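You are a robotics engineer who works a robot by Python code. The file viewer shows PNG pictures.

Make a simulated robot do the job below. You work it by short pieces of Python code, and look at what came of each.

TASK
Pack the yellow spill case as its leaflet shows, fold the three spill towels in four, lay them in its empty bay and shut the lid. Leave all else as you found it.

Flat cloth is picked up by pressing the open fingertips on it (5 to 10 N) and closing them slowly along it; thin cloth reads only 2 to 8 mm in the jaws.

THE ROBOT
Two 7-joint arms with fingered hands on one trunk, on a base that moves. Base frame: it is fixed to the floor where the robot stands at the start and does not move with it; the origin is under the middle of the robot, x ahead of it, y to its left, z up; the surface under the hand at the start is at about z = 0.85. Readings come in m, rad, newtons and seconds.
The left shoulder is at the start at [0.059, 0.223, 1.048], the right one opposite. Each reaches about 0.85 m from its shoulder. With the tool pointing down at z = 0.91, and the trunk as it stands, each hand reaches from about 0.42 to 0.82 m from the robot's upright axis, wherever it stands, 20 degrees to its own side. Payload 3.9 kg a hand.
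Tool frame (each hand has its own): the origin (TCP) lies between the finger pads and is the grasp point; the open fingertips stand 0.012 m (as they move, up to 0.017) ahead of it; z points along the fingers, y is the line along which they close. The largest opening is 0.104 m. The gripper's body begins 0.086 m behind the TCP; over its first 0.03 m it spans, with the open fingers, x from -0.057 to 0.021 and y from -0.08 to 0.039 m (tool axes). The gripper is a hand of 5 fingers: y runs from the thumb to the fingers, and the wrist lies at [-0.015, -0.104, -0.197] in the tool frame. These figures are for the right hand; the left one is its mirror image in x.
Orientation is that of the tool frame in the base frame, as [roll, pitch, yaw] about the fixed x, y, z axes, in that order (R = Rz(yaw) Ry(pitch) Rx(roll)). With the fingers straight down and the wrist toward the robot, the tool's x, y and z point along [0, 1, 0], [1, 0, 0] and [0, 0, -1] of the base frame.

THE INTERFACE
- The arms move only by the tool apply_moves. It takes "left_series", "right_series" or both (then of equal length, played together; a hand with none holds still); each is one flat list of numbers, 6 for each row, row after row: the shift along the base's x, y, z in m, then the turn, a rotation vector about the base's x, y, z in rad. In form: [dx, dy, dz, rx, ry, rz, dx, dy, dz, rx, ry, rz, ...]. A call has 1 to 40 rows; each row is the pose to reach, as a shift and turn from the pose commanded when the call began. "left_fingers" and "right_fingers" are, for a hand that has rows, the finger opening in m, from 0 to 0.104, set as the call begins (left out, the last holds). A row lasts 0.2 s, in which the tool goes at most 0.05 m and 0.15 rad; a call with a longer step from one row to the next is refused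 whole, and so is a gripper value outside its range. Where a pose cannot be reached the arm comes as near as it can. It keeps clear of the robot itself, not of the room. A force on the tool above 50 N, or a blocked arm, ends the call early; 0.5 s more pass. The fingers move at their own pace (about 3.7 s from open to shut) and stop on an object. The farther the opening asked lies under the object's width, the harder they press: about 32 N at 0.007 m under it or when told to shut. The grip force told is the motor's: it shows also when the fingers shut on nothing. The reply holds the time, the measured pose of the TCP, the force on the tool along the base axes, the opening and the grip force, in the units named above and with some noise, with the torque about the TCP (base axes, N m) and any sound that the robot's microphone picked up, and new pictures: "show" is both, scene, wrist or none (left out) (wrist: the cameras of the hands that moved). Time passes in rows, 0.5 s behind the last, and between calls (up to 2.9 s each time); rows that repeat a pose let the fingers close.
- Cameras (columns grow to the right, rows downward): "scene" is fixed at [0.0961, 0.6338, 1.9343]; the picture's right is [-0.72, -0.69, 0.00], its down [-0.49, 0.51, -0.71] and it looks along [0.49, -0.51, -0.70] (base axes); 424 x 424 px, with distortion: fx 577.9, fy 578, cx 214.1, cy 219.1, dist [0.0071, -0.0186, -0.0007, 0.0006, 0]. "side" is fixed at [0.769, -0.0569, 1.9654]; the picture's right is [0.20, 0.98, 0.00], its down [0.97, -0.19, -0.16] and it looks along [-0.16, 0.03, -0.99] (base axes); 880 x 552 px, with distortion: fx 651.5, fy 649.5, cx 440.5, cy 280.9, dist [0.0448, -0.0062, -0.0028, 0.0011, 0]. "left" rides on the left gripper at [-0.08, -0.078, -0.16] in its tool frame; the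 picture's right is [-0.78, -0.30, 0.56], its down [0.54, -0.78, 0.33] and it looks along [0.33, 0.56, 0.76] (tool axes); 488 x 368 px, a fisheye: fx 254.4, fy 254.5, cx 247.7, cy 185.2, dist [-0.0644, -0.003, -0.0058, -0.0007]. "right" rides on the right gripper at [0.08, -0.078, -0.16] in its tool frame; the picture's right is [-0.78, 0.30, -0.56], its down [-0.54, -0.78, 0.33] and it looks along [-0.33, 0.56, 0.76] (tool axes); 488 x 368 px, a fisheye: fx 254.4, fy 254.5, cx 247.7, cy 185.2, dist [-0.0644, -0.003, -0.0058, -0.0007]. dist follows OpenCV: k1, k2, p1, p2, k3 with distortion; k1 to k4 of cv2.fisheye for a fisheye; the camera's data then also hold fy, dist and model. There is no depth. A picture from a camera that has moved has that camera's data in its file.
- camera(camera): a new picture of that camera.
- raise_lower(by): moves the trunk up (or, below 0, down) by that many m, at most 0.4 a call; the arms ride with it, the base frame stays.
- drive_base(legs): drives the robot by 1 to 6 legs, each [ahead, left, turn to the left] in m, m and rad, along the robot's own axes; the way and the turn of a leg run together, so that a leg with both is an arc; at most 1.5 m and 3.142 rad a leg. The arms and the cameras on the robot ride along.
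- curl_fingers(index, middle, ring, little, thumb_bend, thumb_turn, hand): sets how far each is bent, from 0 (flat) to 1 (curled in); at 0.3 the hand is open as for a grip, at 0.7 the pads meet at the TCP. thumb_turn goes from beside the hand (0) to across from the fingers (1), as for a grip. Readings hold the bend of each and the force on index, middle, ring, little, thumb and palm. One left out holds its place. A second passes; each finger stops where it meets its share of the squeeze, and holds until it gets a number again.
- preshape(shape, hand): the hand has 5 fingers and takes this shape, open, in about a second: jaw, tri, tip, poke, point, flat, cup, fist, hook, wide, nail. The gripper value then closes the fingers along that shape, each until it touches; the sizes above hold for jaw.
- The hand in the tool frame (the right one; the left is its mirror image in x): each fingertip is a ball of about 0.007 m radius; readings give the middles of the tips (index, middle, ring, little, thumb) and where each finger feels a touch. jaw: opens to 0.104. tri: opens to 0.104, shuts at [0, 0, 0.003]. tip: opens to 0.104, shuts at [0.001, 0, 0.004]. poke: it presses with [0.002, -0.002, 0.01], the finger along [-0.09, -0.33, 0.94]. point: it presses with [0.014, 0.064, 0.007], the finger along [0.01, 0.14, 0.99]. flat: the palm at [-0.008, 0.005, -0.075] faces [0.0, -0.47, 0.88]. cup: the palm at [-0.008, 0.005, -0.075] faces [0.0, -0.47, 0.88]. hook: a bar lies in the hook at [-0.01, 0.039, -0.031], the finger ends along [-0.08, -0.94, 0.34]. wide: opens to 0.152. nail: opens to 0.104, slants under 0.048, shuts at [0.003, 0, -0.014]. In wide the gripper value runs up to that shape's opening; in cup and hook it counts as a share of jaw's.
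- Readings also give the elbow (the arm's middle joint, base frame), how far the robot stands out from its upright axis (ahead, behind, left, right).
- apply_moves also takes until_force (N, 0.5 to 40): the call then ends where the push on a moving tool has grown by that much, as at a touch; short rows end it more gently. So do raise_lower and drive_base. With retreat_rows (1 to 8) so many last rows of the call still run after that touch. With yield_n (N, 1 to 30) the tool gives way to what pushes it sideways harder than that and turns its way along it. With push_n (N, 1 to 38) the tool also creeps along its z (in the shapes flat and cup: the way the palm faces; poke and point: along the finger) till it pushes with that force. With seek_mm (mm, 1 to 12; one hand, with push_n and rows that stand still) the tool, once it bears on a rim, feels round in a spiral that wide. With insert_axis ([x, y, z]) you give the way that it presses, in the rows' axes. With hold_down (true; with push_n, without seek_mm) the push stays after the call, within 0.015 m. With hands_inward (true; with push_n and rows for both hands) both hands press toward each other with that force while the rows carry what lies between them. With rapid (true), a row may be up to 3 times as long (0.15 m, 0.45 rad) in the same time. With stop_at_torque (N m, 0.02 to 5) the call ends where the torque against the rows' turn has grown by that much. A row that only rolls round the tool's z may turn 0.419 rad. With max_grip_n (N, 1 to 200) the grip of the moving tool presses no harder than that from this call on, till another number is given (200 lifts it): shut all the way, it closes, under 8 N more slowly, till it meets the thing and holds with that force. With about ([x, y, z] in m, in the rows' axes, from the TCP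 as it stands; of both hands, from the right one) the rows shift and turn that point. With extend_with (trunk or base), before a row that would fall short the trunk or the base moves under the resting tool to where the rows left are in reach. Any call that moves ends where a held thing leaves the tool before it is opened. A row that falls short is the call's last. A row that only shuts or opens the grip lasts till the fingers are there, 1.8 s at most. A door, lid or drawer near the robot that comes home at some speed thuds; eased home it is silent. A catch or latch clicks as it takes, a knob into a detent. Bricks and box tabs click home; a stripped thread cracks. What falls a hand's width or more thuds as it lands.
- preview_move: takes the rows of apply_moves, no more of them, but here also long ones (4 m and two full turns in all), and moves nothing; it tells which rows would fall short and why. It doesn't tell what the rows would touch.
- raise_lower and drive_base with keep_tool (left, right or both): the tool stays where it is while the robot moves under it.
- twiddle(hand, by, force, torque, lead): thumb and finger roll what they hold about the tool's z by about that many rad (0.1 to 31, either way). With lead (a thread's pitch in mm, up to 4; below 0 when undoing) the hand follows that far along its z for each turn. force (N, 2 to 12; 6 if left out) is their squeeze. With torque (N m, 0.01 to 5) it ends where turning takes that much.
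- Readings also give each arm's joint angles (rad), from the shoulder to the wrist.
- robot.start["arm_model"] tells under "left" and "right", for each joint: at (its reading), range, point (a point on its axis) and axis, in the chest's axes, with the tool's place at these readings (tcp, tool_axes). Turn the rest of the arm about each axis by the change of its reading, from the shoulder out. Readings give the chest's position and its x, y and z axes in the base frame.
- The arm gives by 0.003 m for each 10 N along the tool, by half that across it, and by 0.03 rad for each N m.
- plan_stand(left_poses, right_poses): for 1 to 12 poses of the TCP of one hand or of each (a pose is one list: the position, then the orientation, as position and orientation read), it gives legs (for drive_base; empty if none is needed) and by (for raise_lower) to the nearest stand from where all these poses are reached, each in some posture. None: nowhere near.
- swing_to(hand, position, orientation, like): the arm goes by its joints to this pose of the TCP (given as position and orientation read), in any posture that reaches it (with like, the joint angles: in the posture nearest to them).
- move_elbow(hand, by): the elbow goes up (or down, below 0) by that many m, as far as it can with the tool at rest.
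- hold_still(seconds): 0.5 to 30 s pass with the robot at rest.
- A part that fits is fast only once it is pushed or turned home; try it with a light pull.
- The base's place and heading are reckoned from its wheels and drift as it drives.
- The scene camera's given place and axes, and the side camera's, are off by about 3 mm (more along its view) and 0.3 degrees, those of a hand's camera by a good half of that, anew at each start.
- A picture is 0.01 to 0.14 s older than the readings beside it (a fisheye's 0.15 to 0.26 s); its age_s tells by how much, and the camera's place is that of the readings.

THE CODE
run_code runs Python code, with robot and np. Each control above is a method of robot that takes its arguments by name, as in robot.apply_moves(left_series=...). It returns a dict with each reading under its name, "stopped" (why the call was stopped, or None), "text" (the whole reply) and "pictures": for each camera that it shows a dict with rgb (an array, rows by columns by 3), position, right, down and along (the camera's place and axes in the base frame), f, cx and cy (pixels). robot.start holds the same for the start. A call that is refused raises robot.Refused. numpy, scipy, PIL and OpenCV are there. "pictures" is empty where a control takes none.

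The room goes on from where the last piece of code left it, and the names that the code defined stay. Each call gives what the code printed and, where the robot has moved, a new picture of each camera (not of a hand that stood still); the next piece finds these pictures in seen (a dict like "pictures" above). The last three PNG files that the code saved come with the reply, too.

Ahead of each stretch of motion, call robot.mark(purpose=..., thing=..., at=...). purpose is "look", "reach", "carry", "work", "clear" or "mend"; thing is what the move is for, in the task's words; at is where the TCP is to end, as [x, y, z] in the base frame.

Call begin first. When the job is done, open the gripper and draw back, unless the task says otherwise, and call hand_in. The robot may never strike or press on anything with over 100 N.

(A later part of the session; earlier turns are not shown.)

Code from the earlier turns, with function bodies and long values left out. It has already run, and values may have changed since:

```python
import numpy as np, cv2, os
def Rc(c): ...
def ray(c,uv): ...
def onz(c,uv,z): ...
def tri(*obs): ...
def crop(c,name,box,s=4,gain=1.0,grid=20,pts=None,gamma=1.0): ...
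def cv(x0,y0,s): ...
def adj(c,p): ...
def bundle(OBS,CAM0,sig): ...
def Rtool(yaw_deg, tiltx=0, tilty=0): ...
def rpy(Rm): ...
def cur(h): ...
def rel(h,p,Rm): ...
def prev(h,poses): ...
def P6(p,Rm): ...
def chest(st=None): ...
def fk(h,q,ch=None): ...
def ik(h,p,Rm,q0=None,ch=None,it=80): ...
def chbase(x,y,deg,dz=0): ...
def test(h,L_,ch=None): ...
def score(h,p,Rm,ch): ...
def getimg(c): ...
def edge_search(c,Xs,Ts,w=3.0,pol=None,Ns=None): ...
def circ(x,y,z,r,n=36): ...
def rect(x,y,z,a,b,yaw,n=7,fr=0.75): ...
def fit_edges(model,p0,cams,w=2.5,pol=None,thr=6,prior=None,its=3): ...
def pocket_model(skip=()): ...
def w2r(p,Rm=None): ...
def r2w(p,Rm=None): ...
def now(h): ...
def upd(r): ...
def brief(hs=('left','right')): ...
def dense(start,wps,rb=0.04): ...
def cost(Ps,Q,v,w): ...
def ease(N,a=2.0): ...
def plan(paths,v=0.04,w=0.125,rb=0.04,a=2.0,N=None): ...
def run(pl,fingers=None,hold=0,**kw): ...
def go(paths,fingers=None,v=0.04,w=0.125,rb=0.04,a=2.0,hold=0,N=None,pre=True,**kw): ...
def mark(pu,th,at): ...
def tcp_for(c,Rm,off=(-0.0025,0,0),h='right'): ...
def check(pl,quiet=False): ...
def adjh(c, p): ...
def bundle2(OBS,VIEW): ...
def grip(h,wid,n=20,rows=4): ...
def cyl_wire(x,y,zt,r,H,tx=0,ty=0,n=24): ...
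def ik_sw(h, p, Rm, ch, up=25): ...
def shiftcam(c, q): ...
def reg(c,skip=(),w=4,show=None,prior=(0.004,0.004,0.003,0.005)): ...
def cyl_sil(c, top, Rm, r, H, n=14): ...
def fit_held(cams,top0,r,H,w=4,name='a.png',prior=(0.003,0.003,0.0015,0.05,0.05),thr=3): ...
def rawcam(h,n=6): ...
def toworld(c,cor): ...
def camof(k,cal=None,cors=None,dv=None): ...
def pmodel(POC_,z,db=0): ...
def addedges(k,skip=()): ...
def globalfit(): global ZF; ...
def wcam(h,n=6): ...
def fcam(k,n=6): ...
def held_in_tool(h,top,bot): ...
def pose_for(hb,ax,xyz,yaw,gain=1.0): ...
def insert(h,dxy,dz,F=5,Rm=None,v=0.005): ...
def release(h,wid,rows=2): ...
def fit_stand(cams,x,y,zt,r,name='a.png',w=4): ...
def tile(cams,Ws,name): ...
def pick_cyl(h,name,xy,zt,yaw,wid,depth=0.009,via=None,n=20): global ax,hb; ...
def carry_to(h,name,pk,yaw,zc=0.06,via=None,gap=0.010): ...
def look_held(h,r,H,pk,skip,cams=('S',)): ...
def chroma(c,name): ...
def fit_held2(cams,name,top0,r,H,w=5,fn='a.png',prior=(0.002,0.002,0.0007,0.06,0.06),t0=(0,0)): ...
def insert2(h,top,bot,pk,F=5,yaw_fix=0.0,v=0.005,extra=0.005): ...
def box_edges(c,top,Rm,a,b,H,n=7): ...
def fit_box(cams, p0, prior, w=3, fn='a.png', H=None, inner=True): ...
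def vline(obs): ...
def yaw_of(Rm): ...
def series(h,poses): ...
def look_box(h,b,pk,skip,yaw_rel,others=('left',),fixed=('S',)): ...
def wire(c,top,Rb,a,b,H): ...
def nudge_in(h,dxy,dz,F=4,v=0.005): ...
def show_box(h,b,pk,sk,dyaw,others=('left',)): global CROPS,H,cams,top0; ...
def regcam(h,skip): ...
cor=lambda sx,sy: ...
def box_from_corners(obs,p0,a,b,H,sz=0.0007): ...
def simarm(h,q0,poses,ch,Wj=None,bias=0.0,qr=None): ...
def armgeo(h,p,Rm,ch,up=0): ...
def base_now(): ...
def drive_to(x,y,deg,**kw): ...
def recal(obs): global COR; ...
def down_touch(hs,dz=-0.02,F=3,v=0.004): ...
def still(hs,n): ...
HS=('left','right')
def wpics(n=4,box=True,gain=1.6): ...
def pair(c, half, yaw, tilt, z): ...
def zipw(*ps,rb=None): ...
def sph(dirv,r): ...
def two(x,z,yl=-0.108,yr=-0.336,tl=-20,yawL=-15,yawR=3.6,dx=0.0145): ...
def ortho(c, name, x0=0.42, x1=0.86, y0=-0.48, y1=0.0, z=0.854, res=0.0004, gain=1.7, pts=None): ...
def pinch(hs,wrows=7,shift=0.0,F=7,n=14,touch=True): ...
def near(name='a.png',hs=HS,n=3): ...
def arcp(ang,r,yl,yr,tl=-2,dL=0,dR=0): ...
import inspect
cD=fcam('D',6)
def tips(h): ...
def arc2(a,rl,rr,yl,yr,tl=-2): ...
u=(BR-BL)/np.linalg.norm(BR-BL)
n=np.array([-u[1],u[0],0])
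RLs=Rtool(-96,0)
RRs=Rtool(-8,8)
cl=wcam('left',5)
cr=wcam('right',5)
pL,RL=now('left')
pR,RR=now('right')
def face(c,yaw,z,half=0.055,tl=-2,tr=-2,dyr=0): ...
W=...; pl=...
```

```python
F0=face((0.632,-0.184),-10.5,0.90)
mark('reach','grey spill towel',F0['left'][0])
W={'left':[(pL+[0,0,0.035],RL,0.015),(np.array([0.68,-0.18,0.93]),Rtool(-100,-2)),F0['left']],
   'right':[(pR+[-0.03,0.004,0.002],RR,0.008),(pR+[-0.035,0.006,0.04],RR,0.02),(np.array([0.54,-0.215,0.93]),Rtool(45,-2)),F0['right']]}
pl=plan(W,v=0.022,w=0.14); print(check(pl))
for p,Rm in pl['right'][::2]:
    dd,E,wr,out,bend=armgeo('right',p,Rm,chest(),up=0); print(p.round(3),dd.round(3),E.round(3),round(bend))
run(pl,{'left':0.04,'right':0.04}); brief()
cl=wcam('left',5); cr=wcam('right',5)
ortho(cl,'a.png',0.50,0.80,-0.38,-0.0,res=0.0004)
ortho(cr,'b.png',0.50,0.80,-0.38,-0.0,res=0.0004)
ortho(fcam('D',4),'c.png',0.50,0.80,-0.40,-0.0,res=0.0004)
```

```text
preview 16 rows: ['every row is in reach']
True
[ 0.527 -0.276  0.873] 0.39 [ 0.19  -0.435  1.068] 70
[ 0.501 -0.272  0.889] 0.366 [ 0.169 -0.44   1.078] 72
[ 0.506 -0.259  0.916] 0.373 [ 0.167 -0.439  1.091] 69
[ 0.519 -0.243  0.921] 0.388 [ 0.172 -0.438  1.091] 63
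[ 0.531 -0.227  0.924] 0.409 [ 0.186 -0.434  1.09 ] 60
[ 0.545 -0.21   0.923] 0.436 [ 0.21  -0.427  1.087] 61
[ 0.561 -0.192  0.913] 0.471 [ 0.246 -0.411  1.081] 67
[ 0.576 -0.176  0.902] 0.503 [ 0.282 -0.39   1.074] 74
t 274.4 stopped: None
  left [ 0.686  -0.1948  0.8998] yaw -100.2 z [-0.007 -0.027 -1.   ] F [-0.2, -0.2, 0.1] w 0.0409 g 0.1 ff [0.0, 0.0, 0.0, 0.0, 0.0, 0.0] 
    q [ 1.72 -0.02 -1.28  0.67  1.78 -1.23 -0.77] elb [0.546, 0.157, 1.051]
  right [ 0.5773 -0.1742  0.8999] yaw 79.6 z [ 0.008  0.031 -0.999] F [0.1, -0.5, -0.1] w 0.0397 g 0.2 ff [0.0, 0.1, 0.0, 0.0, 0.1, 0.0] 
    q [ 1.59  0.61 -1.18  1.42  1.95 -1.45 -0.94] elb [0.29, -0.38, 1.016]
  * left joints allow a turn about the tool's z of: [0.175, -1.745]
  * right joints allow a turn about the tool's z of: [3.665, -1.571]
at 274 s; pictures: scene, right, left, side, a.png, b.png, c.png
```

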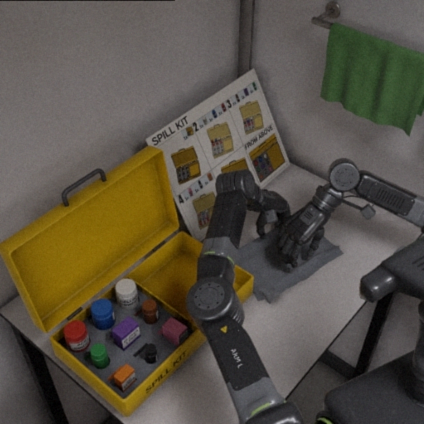

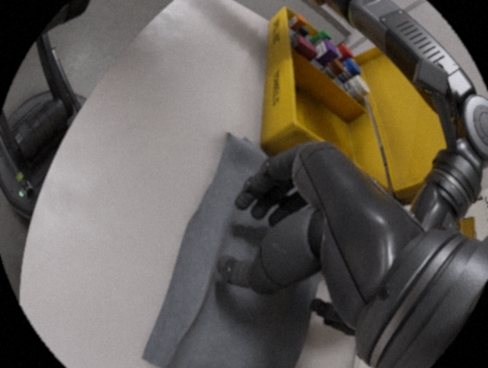

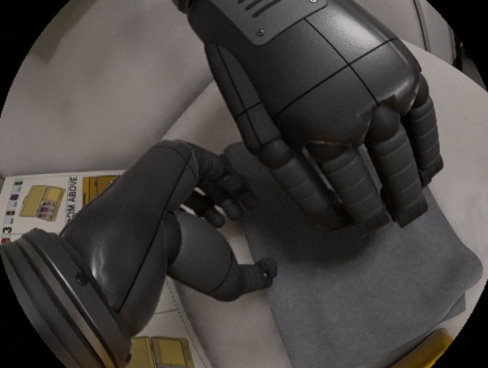

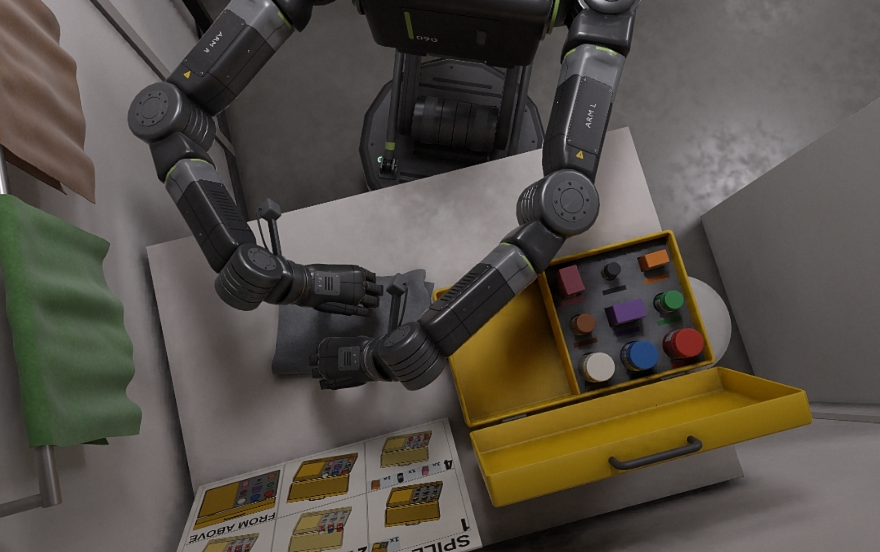

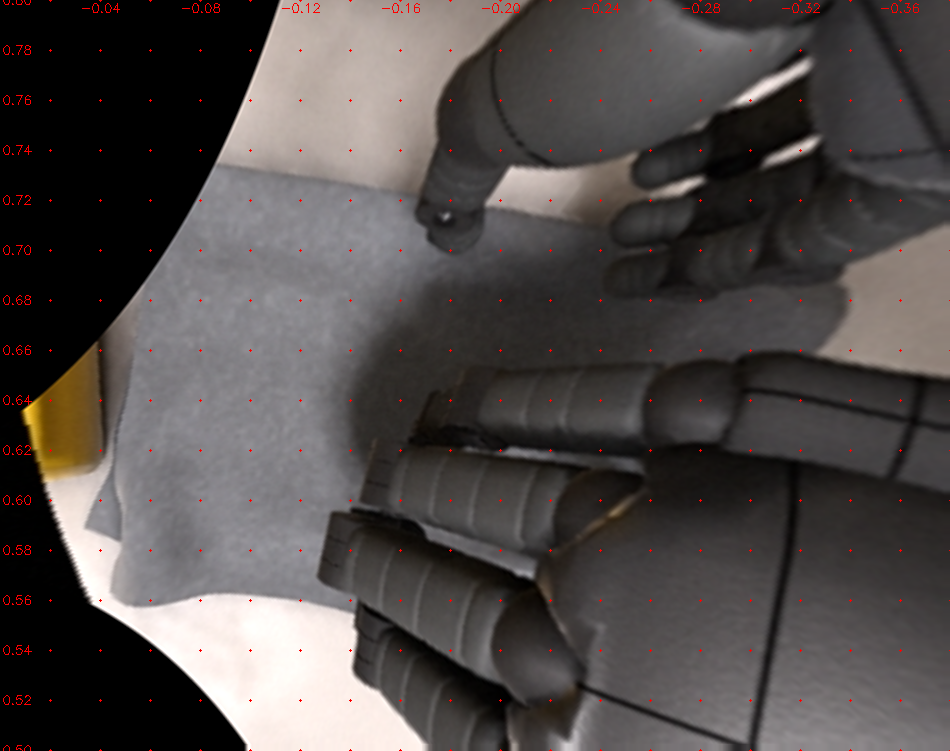

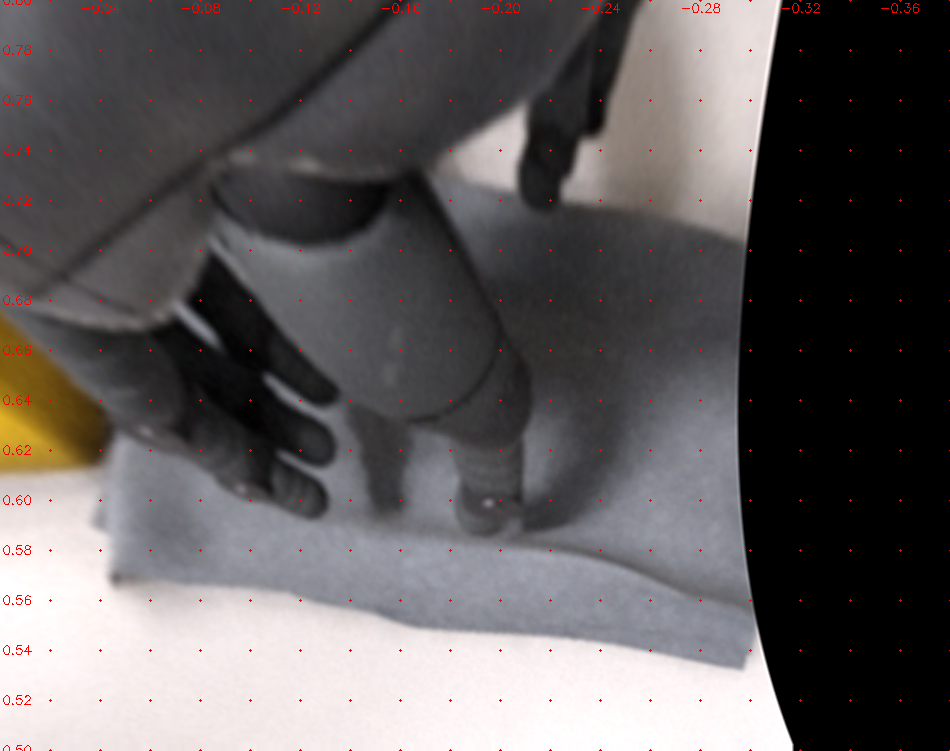

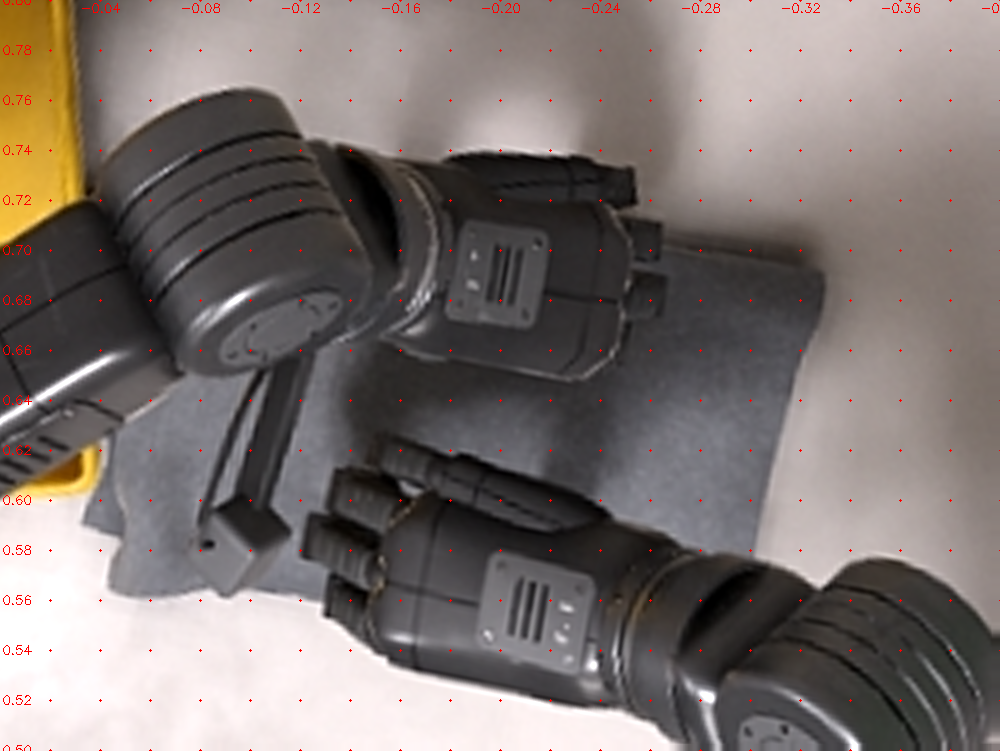

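```python
F0=face((0.6325,-0.1835),-10.5,0.876)
mark('work','grey spill towel',F0['left'][0]-[0,0,0.012])
go(zipw(F0),v=0.012,pre=False)
pinch(HS,wrows=8,F=7,n=14)
go(zipw(face((0.6335,-0.182),-10,0.935,half=0.054)),v=0.014,pre=False); brief()
cl=wcam('left',5); cr=wcam('right',5)
crop(cl,'a.png',(100,60,488,368),2.6,1.8,0)
crop(cr,'b.png',(60,80,400,368),2.8,1.8,0)
cS=fcam('S',5); crop(cS,'c.png',(220,180,370,320),6,1.7,0)
```

```text
t 277.3 stopped: stopped in row 5 (right hand): the force on the tool changed by as much as was asked; the commanded pose now lies on the row's line, as far along as the tool got
  left [ 0.6863 -0.193   0.864 ] yaw -100.8 z [-0.005 -0.038 -0.999] F [0.4, -0.3, 2.1] w 0.0397 g 0.0 ff [0.0, 0.1, 0.0, 0.0, 0.0, 0.0] 
    q [ 1.65 -0.01 -1.27  0.7   1.75 -1.19 -0.8 ] elb [0.548, 0.162, 1.028]
  right [ 0.5787 -0.1738  0.8643] yaw 79.6 z [ 0.004  0.033 -0.999] F [0.1, -0.4, 1.3] w 0.04 g 0.2 ff [0.0, 0.0, 0.1, 0.0, 0.1, 0.0] 
    q [ 1.52  0.61 -1.18  1.42  1.91 -1.41 -0.98] elb [0.288, -0.379, 0.998]
  * left joints allow a turn about the tool's z of: [0.175, -1.745]
  * right joints allow a turn about the tool's z of: [3.665, -1.745]
  * stopped in row 5 (right hand): the force on the tool changed by as much as was asked; the commanded pose now lies on the row's line, as far along as the tool got
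t 282.2 stopped: None
  left [ 0.6857 -0.1945  0.8623] yaw -100.9 z [-0.007 -0.045 -0.999] F [-1.5, -0.4, 7.4] w 0.0072 g 14.6 ff [0.1, 0.1, 0.0, 0.1, 0.0, 0.0] 
    q [ 1.64 -0.01 -1.26  0.68  1.75 -1.18 -0.81] elb [0.547, 0.16, 1.026]
  right [ 0.5783 -0.1736  0.8634] yaw 79.6 z [ 0.008  0.034 -0.999] F [0.2, -1.0, 6.8] w 0.0 g 14.2 ff [0.0, 0.0, 0.0, 0.1, 0.0, 0.1] 
    q [ 1.51  0.61 -1.18  1.42  1.91 -1.41 -0.98] elb [0.288, -0.379, 0.996]
  * left joints allow a turn about the tool's z of: [0.175, -1.745]
  * right joints allow a turn about the tool's z of: [3.665, -1.745]
[-0.0064  0.011   0.003   0.0114  0.0092  0.0024 -0.0023 -0.0044  0.001 ]
[ 0.0026  0.0019  0.005  -0.0108  0.0014  0.0028 -0.0017 -0.0125  0.003 ]
t 285.1 stopped: None
  left [ 0.6872 -0.1896  0.9309] yaw -99.8 z [-0.003 -0.029 -1.   ] F [0.0, -0.2, -0.2] w 0.007 g 13.8 ff [0.0, 0.0, 0.0, 0.1, 0.0, 0.0] 
    q [ 1.77 -0.01 -1.27  0.67  1.8  -1.27 -0.74] elb [0.547, 0.16, 1.068]
  right [ 0.5808 -0.1731  0.9304] yaw 79.8 z [ 0.003  0.039 -0.999] F [0.2, -0.6, -0.5] w 0.0 g 13.8 ff [0.0, 0.1, 0.0, 0.0, 0.1, 0.1] 
    q [ 1.62  0.58 -1.13  1.38  1.95 -1.52 -0.92] elb [0.299, -0.374, 1.026]
  * left joints allow a turn about the tool's z of: [0.175, -1.745]
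  * right joints allow a turn about the tool's z of: [3.665, -1.571]
at 285 s; pictures: scene, right, left, side, a.png, b.png, c.png
```

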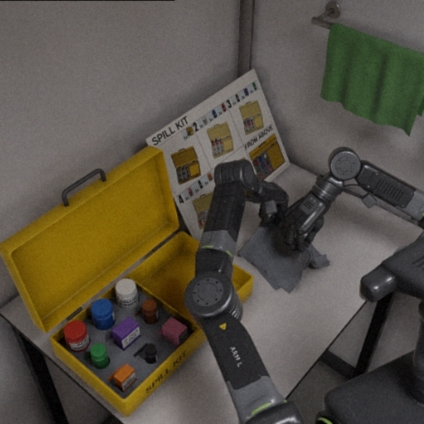

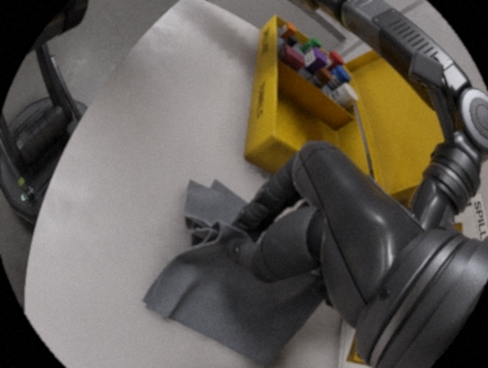

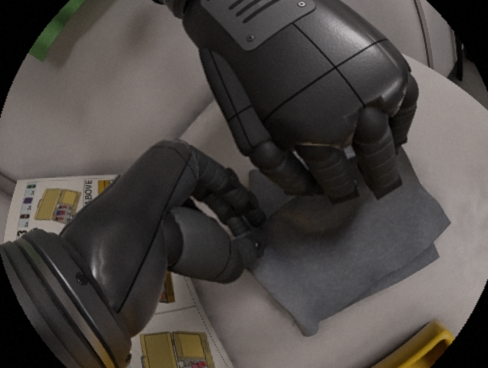

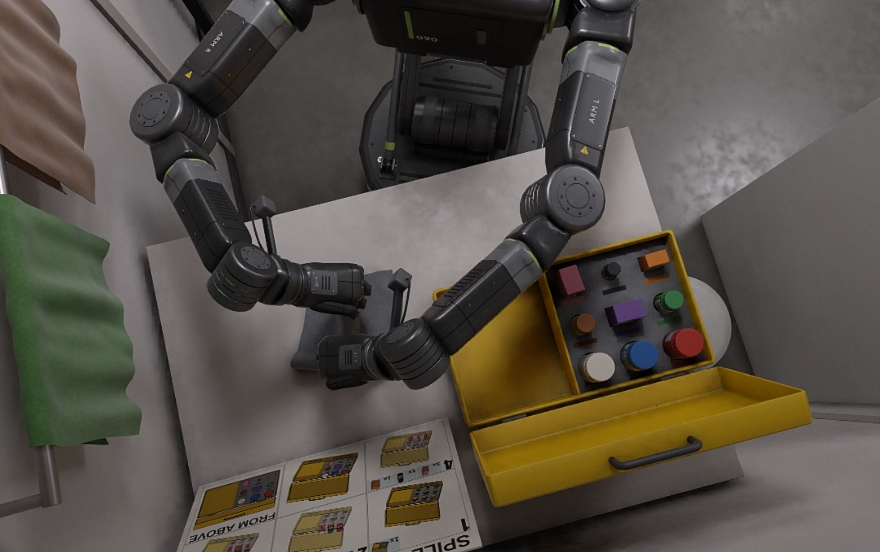

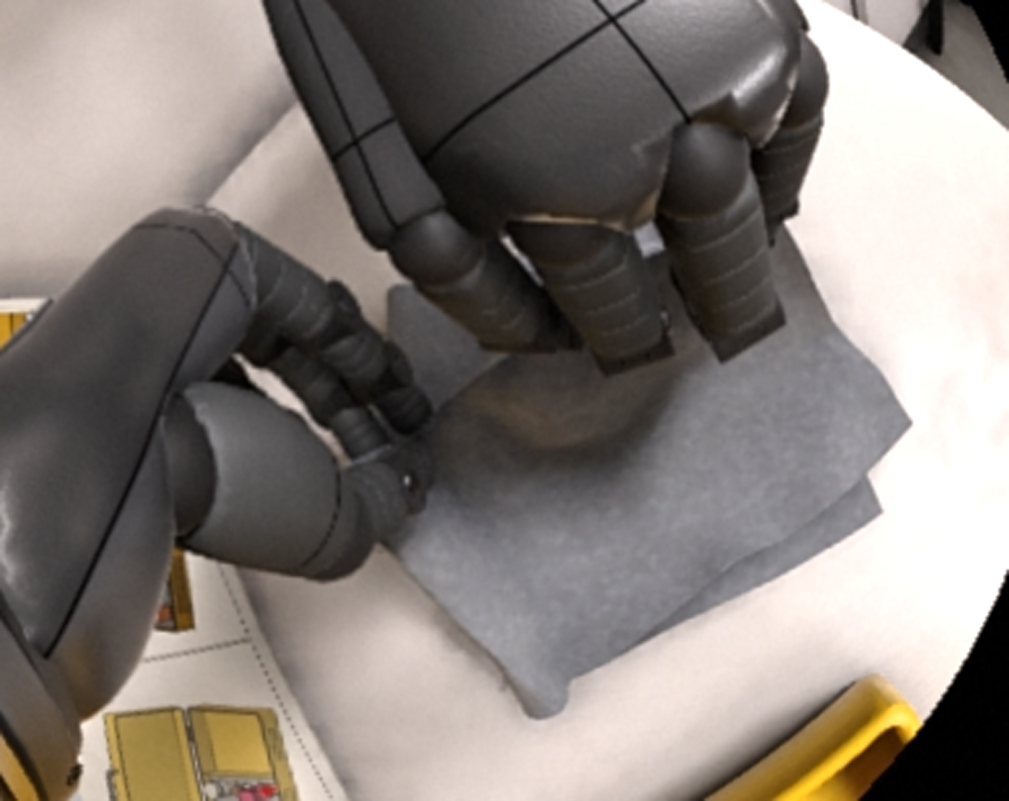

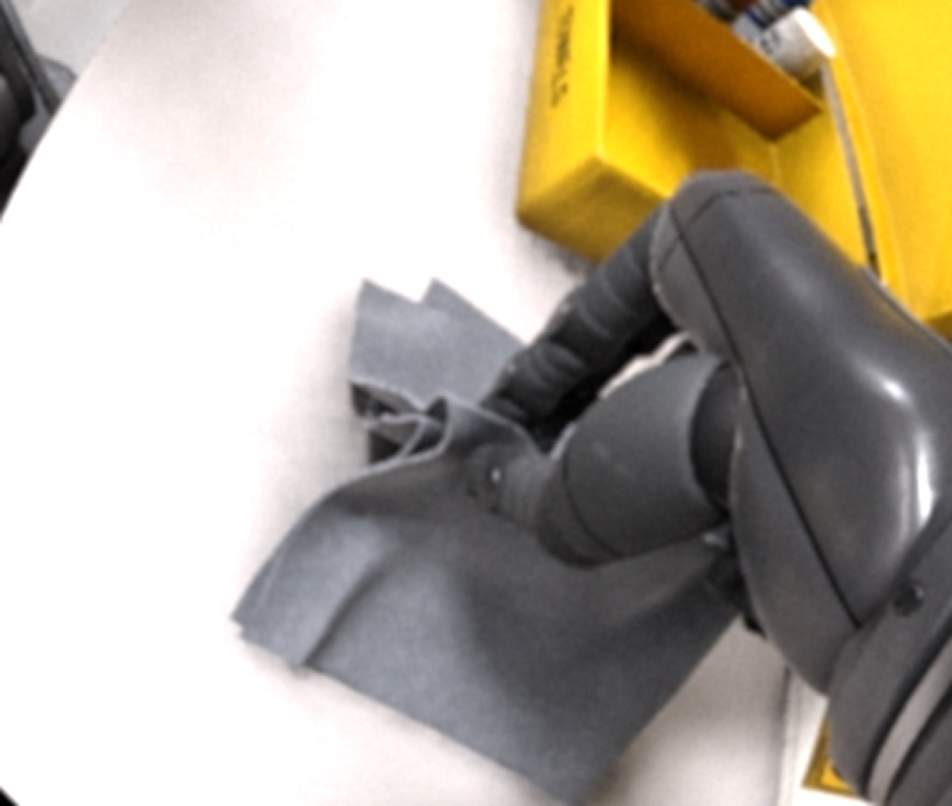

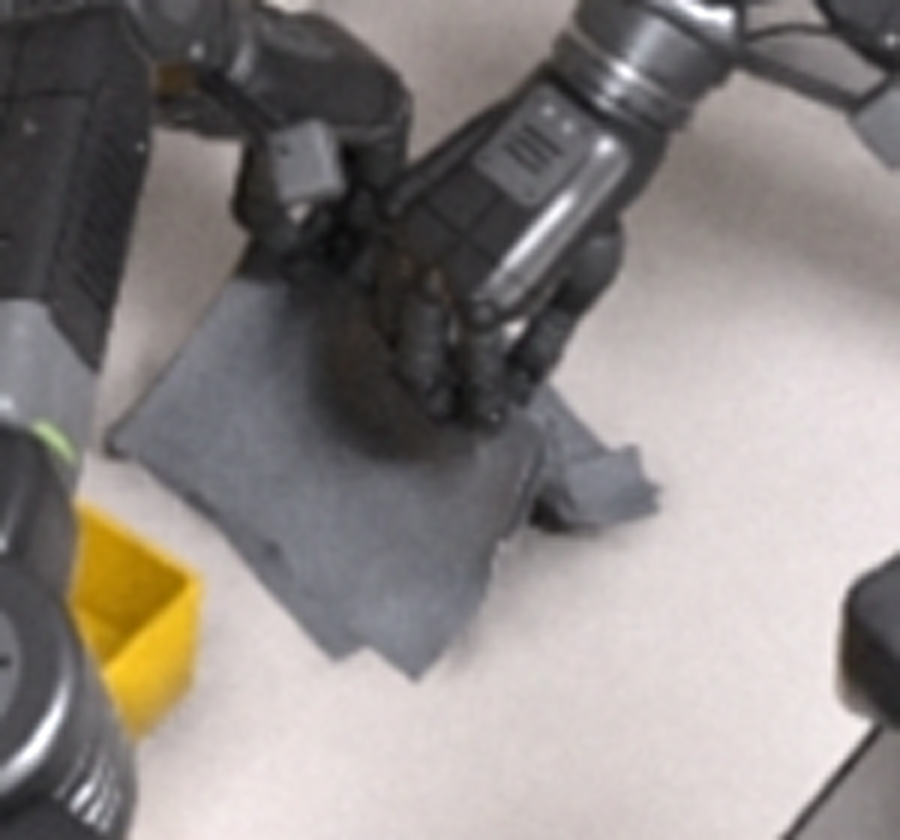

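```python
K=face((0.675,-0.145),-3,1.03,half=0.054)
mark('carry','grey spill towel',K['left'][0])
W=zipw(face((0.637,-0.180),-9,0.99,half=0.054),K)
pl=plan(W,v=0.016); print(check(pl)); run(pl); brief()
cl=wcam('left',5); cr=wcam('right',5)
crop(cl,'a.png',(100,60,488,368),2.6,1.8,0)
crop(cr,'b.png',(60,80,400,368),2.8,1.8,0)
cS=fcam('S',5); crop(cS,'c.png',(200,150,350,290),6,1.7,0)
```

```text
preview 10 rows: ['every row is in reach']
True
t 287.6 stopped: None
  left [ 0.7296 -0.1477  1.0301] yaw -93.0 z [-0.007 -0.036 -0.999] F [-0.6, -0.3, -0.3] w 0.007 g 14.0 ff [0.0, 0.1, 0.1, 0.0, 0.1, 0.1] 
    q [ 1.99 -0.03 -1.35  0.42  1.96 -1.4  -0.78] elb [0.535, 0.159, 1.135]
  right [ 0.6211 -0.141   1.0303] yaw 86.9 z [-0.     0.034 -0.999] F [0.5, -0.5, -0.4] w 0.0 g 14.4 ff [0.0, 0.0, 0.0, 0.0, 0.0, 0.1] 
    q [ 1.85  0.31 -1.11  0.97  2.01 -1.74 -1.03] elb [0.358, -0.309, 1.095]
  * left joints allow a turn about the tool's z of: [0.0, -1.745]
  * right joints allow a turn about the tool's z of: [3.491, -0.349]
at 289 s; pictures: scene, right, left, side, a.png, b.png, c.png
```

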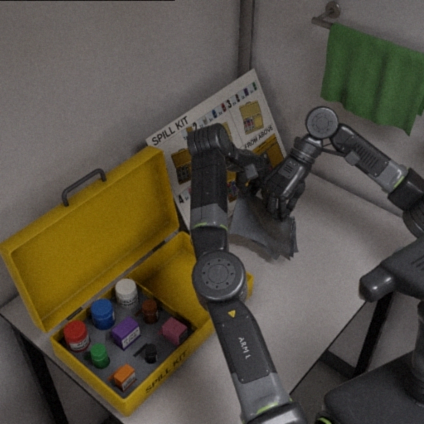

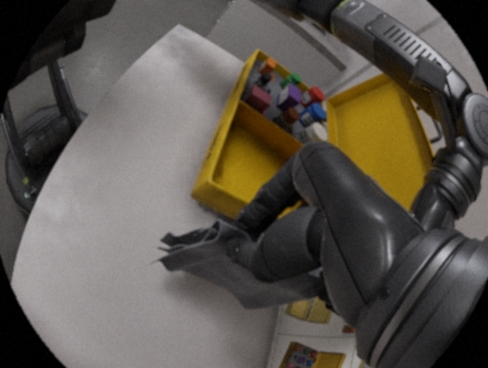

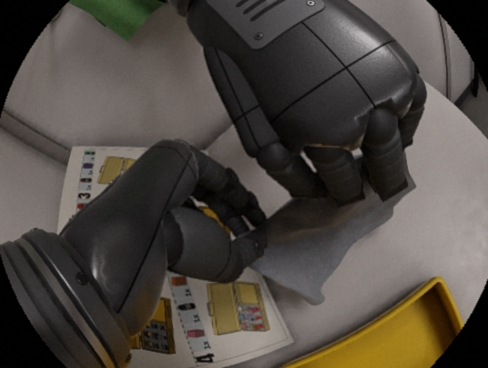

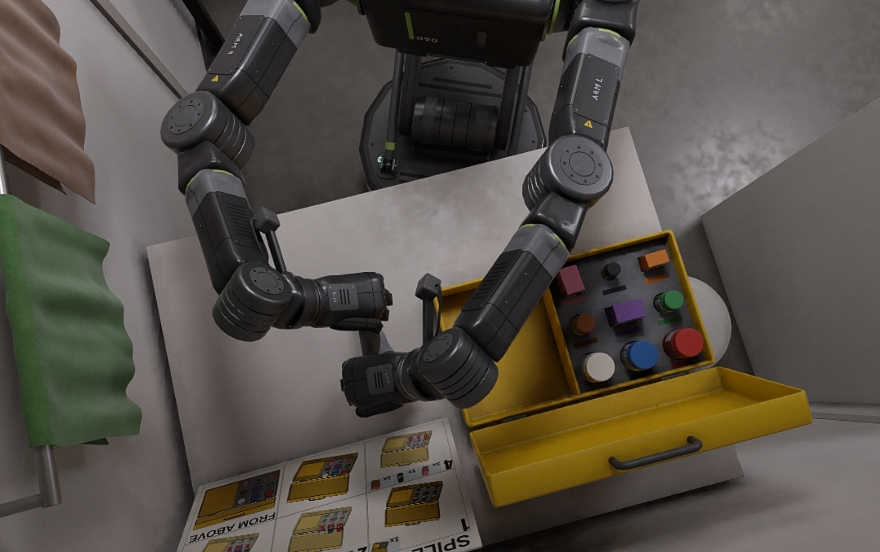

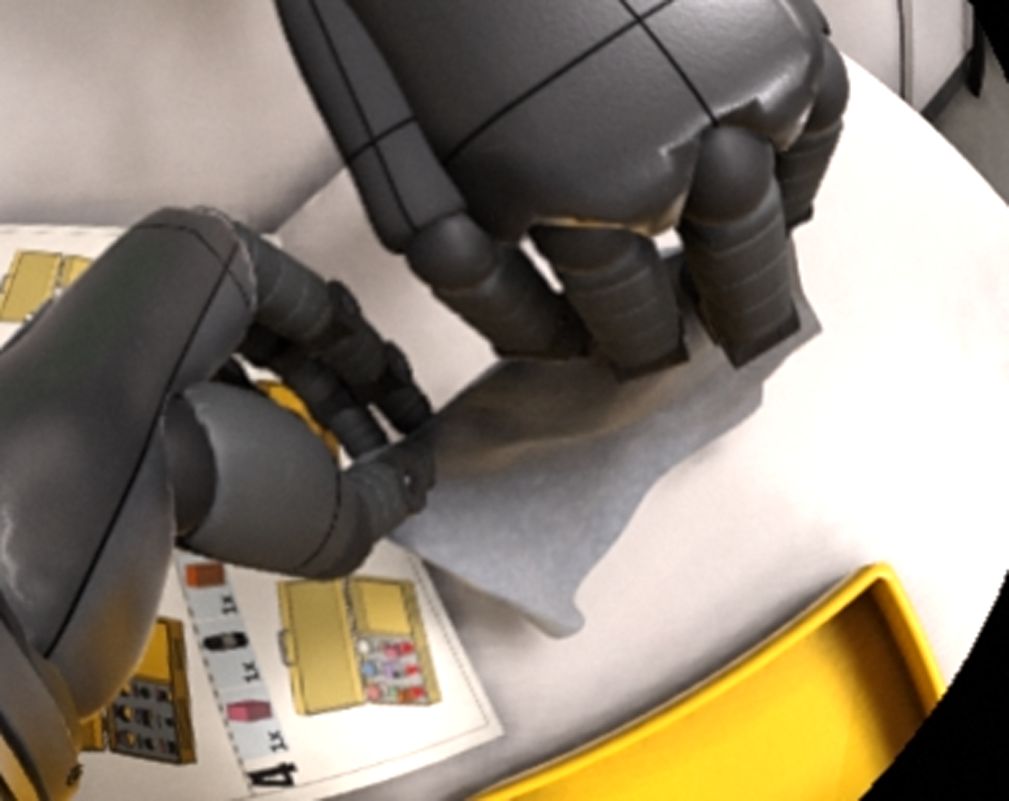

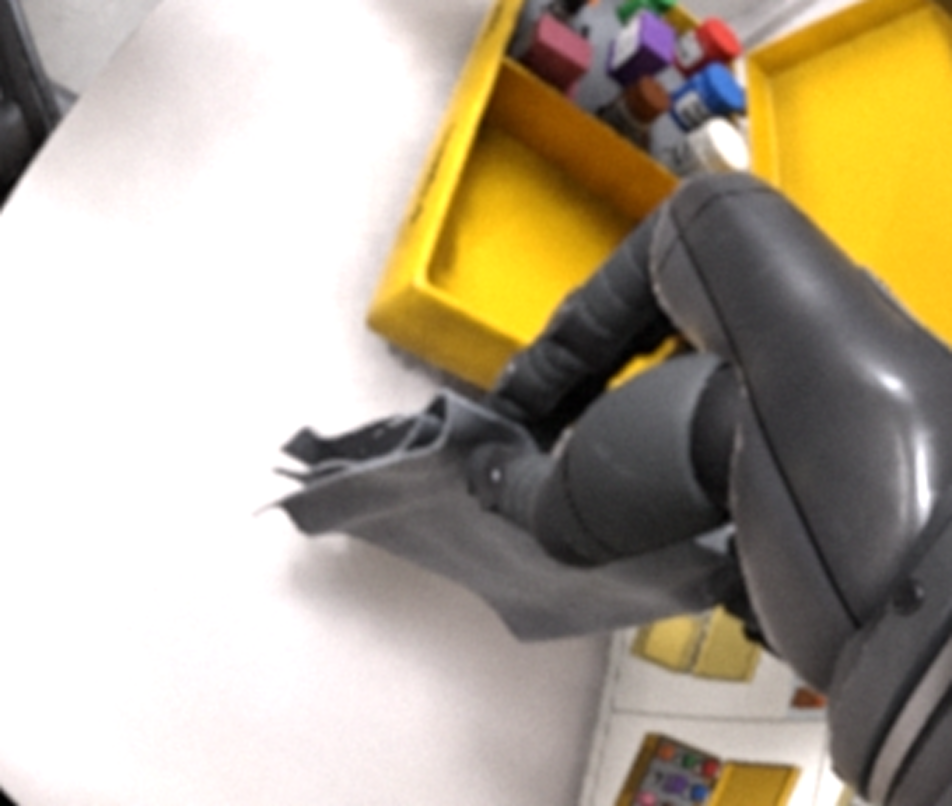

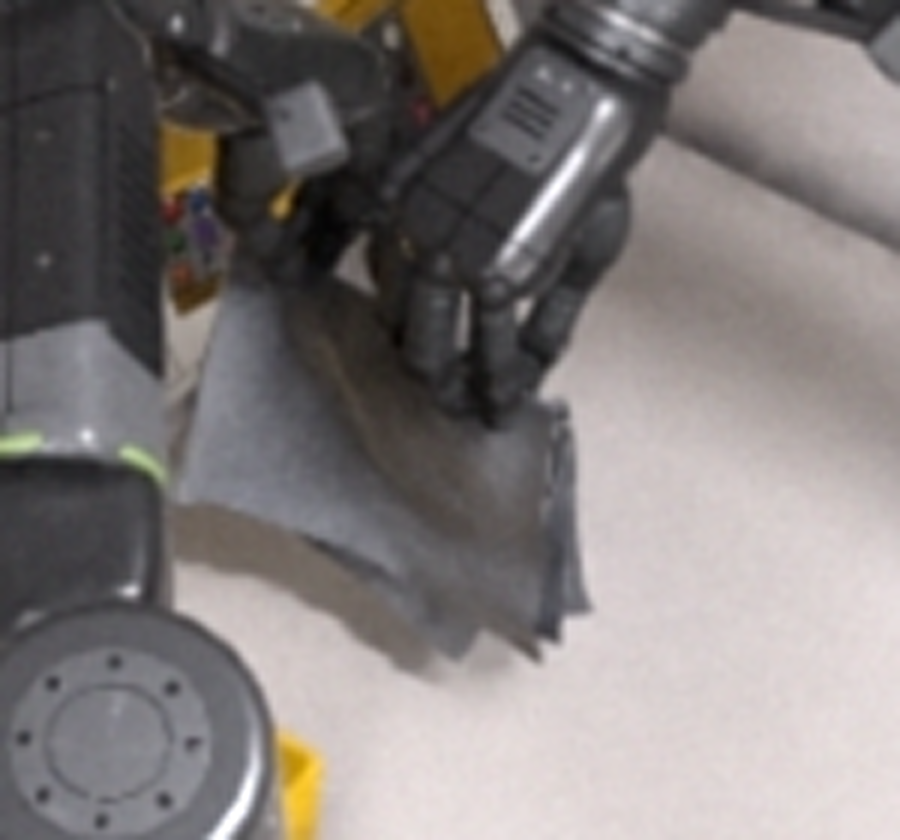

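```python
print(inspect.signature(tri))
print(tri([(cl,(321.2,303.1)),(cS,(229.2,233))]))
print(tri([(cl,(416.2,186.9)),(cS,(290.3,260))]))
print(tri([(cr,(152.1,262.9)),(cS,(298.3,251.7))]))
cD=fcam('D',5)
ortho(cD,'a.png',0.56,0.90,-0.1,0.42,z=0.913,res=0.0005)
ortho(cS,'b.png',0.56,0.90,-0.1,0.42,z=0.913,res=0.0005)
```

```text
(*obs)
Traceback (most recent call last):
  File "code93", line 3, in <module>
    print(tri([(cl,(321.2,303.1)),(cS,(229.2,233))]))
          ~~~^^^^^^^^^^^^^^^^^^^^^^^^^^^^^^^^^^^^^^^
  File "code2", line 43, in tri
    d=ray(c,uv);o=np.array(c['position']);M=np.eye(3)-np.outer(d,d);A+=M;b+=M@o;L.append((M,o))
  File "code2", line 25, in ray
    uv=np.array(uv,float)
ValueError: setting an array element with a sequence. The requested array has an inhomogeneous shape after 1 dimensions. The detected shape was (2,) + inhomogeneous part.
at 289 s; pictures: none, as the robot has not moved
```

```python
print(tri((cl,(321.2,303.1)),(cS,(229.2,233))))
print(tri((cl,(416.2,186.9)),(cS,(290.3,260))))
print(tri((cr,(152.1,262.9)),(cS,(298.3,251.7))))
cD=fcam('D',5)
ortho(cD,'a.png',0.56,0.90,-0.1,0.42,z=0.913,res=0.0005)
ortho(cS,'b.png',0.56,0.90,-0.1,0.42,z=0.913,res=0.0005)
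```

```text
(array([ 0.7335, -0.0851,  0.9348]), [0.0, 0.0])
(array([ 0.5839, -0.1362,  0.9137]), [0.0007, 0.0007])
(array([ 0.5885, -0.171 ,  0.9114]), [0.0005, 0.0005])
at 289 s; pictures: a.png, b.png
```

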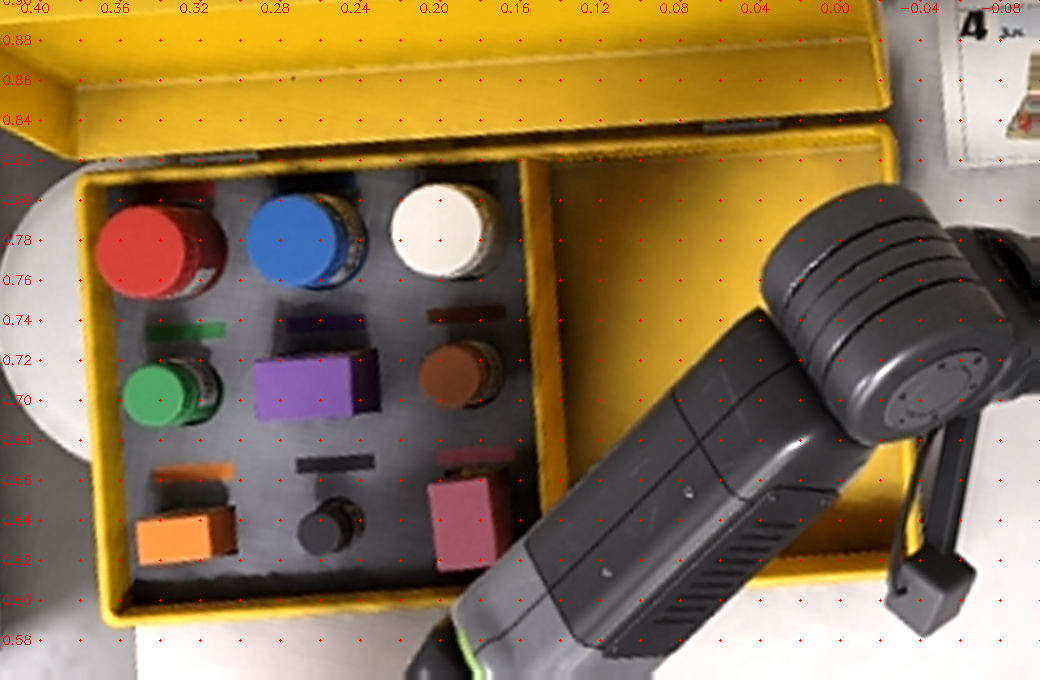

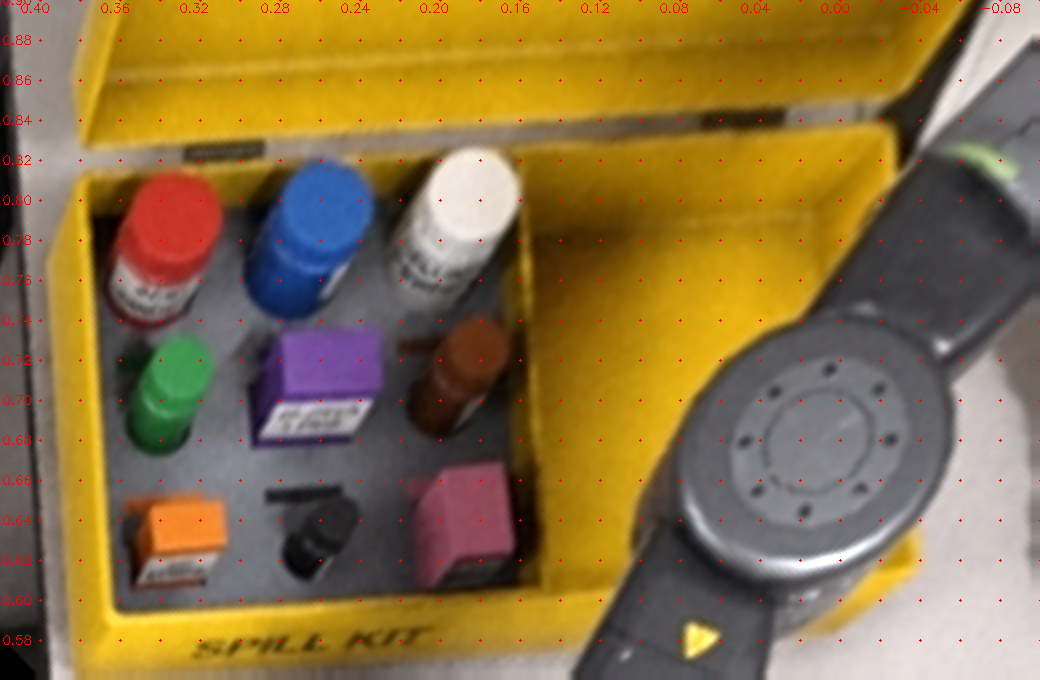

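```python
hf=0.054
W=zipw(face((0.712,-0.108),2,0.992,hf),face((0.722,-0.04),3.5,0.985,hf),face((0.722,0.01),3.5,0.968,hf),face((0.719,0.06),3.5,0.943,hf),face((0.713,0.095),3.5,0.917,hf),face((0.709,0.112),3.5,0.898,hf))
pl=plan(W,v=0.018); print(check(pl))
mark('carry','grey spill towel',W['left'][-1][0])
run(pl); brief()
cl=wcam('left',5); cr=wcam('right',5)
crop(cr,'b.png',(60,80,400,368),2.8,1.8,0)
cD=fcam('D',5)
ortho(cD,'a.png',0.56,0.90,-0.1,0.25,z=0.87,res=0.0004)
```

```text
preview 20 rows: ['every row is in reach']
True
t 293.8 stopped: None
  left [0.7626 0.1145 0.898 ] yaw -86.7 z [ 0.002 -0.035 -0.999] F [-0.1, 0.0, 0.0] w 0.0067 g 13.9 ff [0.0, 0.1, 0.0, 0.1, 0.1, 0.0] 
    q [ 1.71  0.83 -1.38  1.3   1.95 -1.21 -0.74] elb [0.55, 0.429, 1.048]
  right [0.6558 0.108  0.8977] yaw 93.3 z [-0.002  0.032 -1.   ] F [0.2, -0.5, -0.1] w 0.0 g 14.5 ff [0.1, 0.1, 0.0, 0.1, 0.0, 0.1] 
    q [ 1.76 -0.16 -1.44  0.83  2.08 -1.31 -1.04] elb [0.418, -0.166, 1.061]
  * left joints allow a turn about the tool's z of: [1.047, -1.745]
  * right joints allow a turn about the tool's z of: [1.92, -0.175]
at 294 s; pictures: scene, right, left, side, b.png, a.png
```

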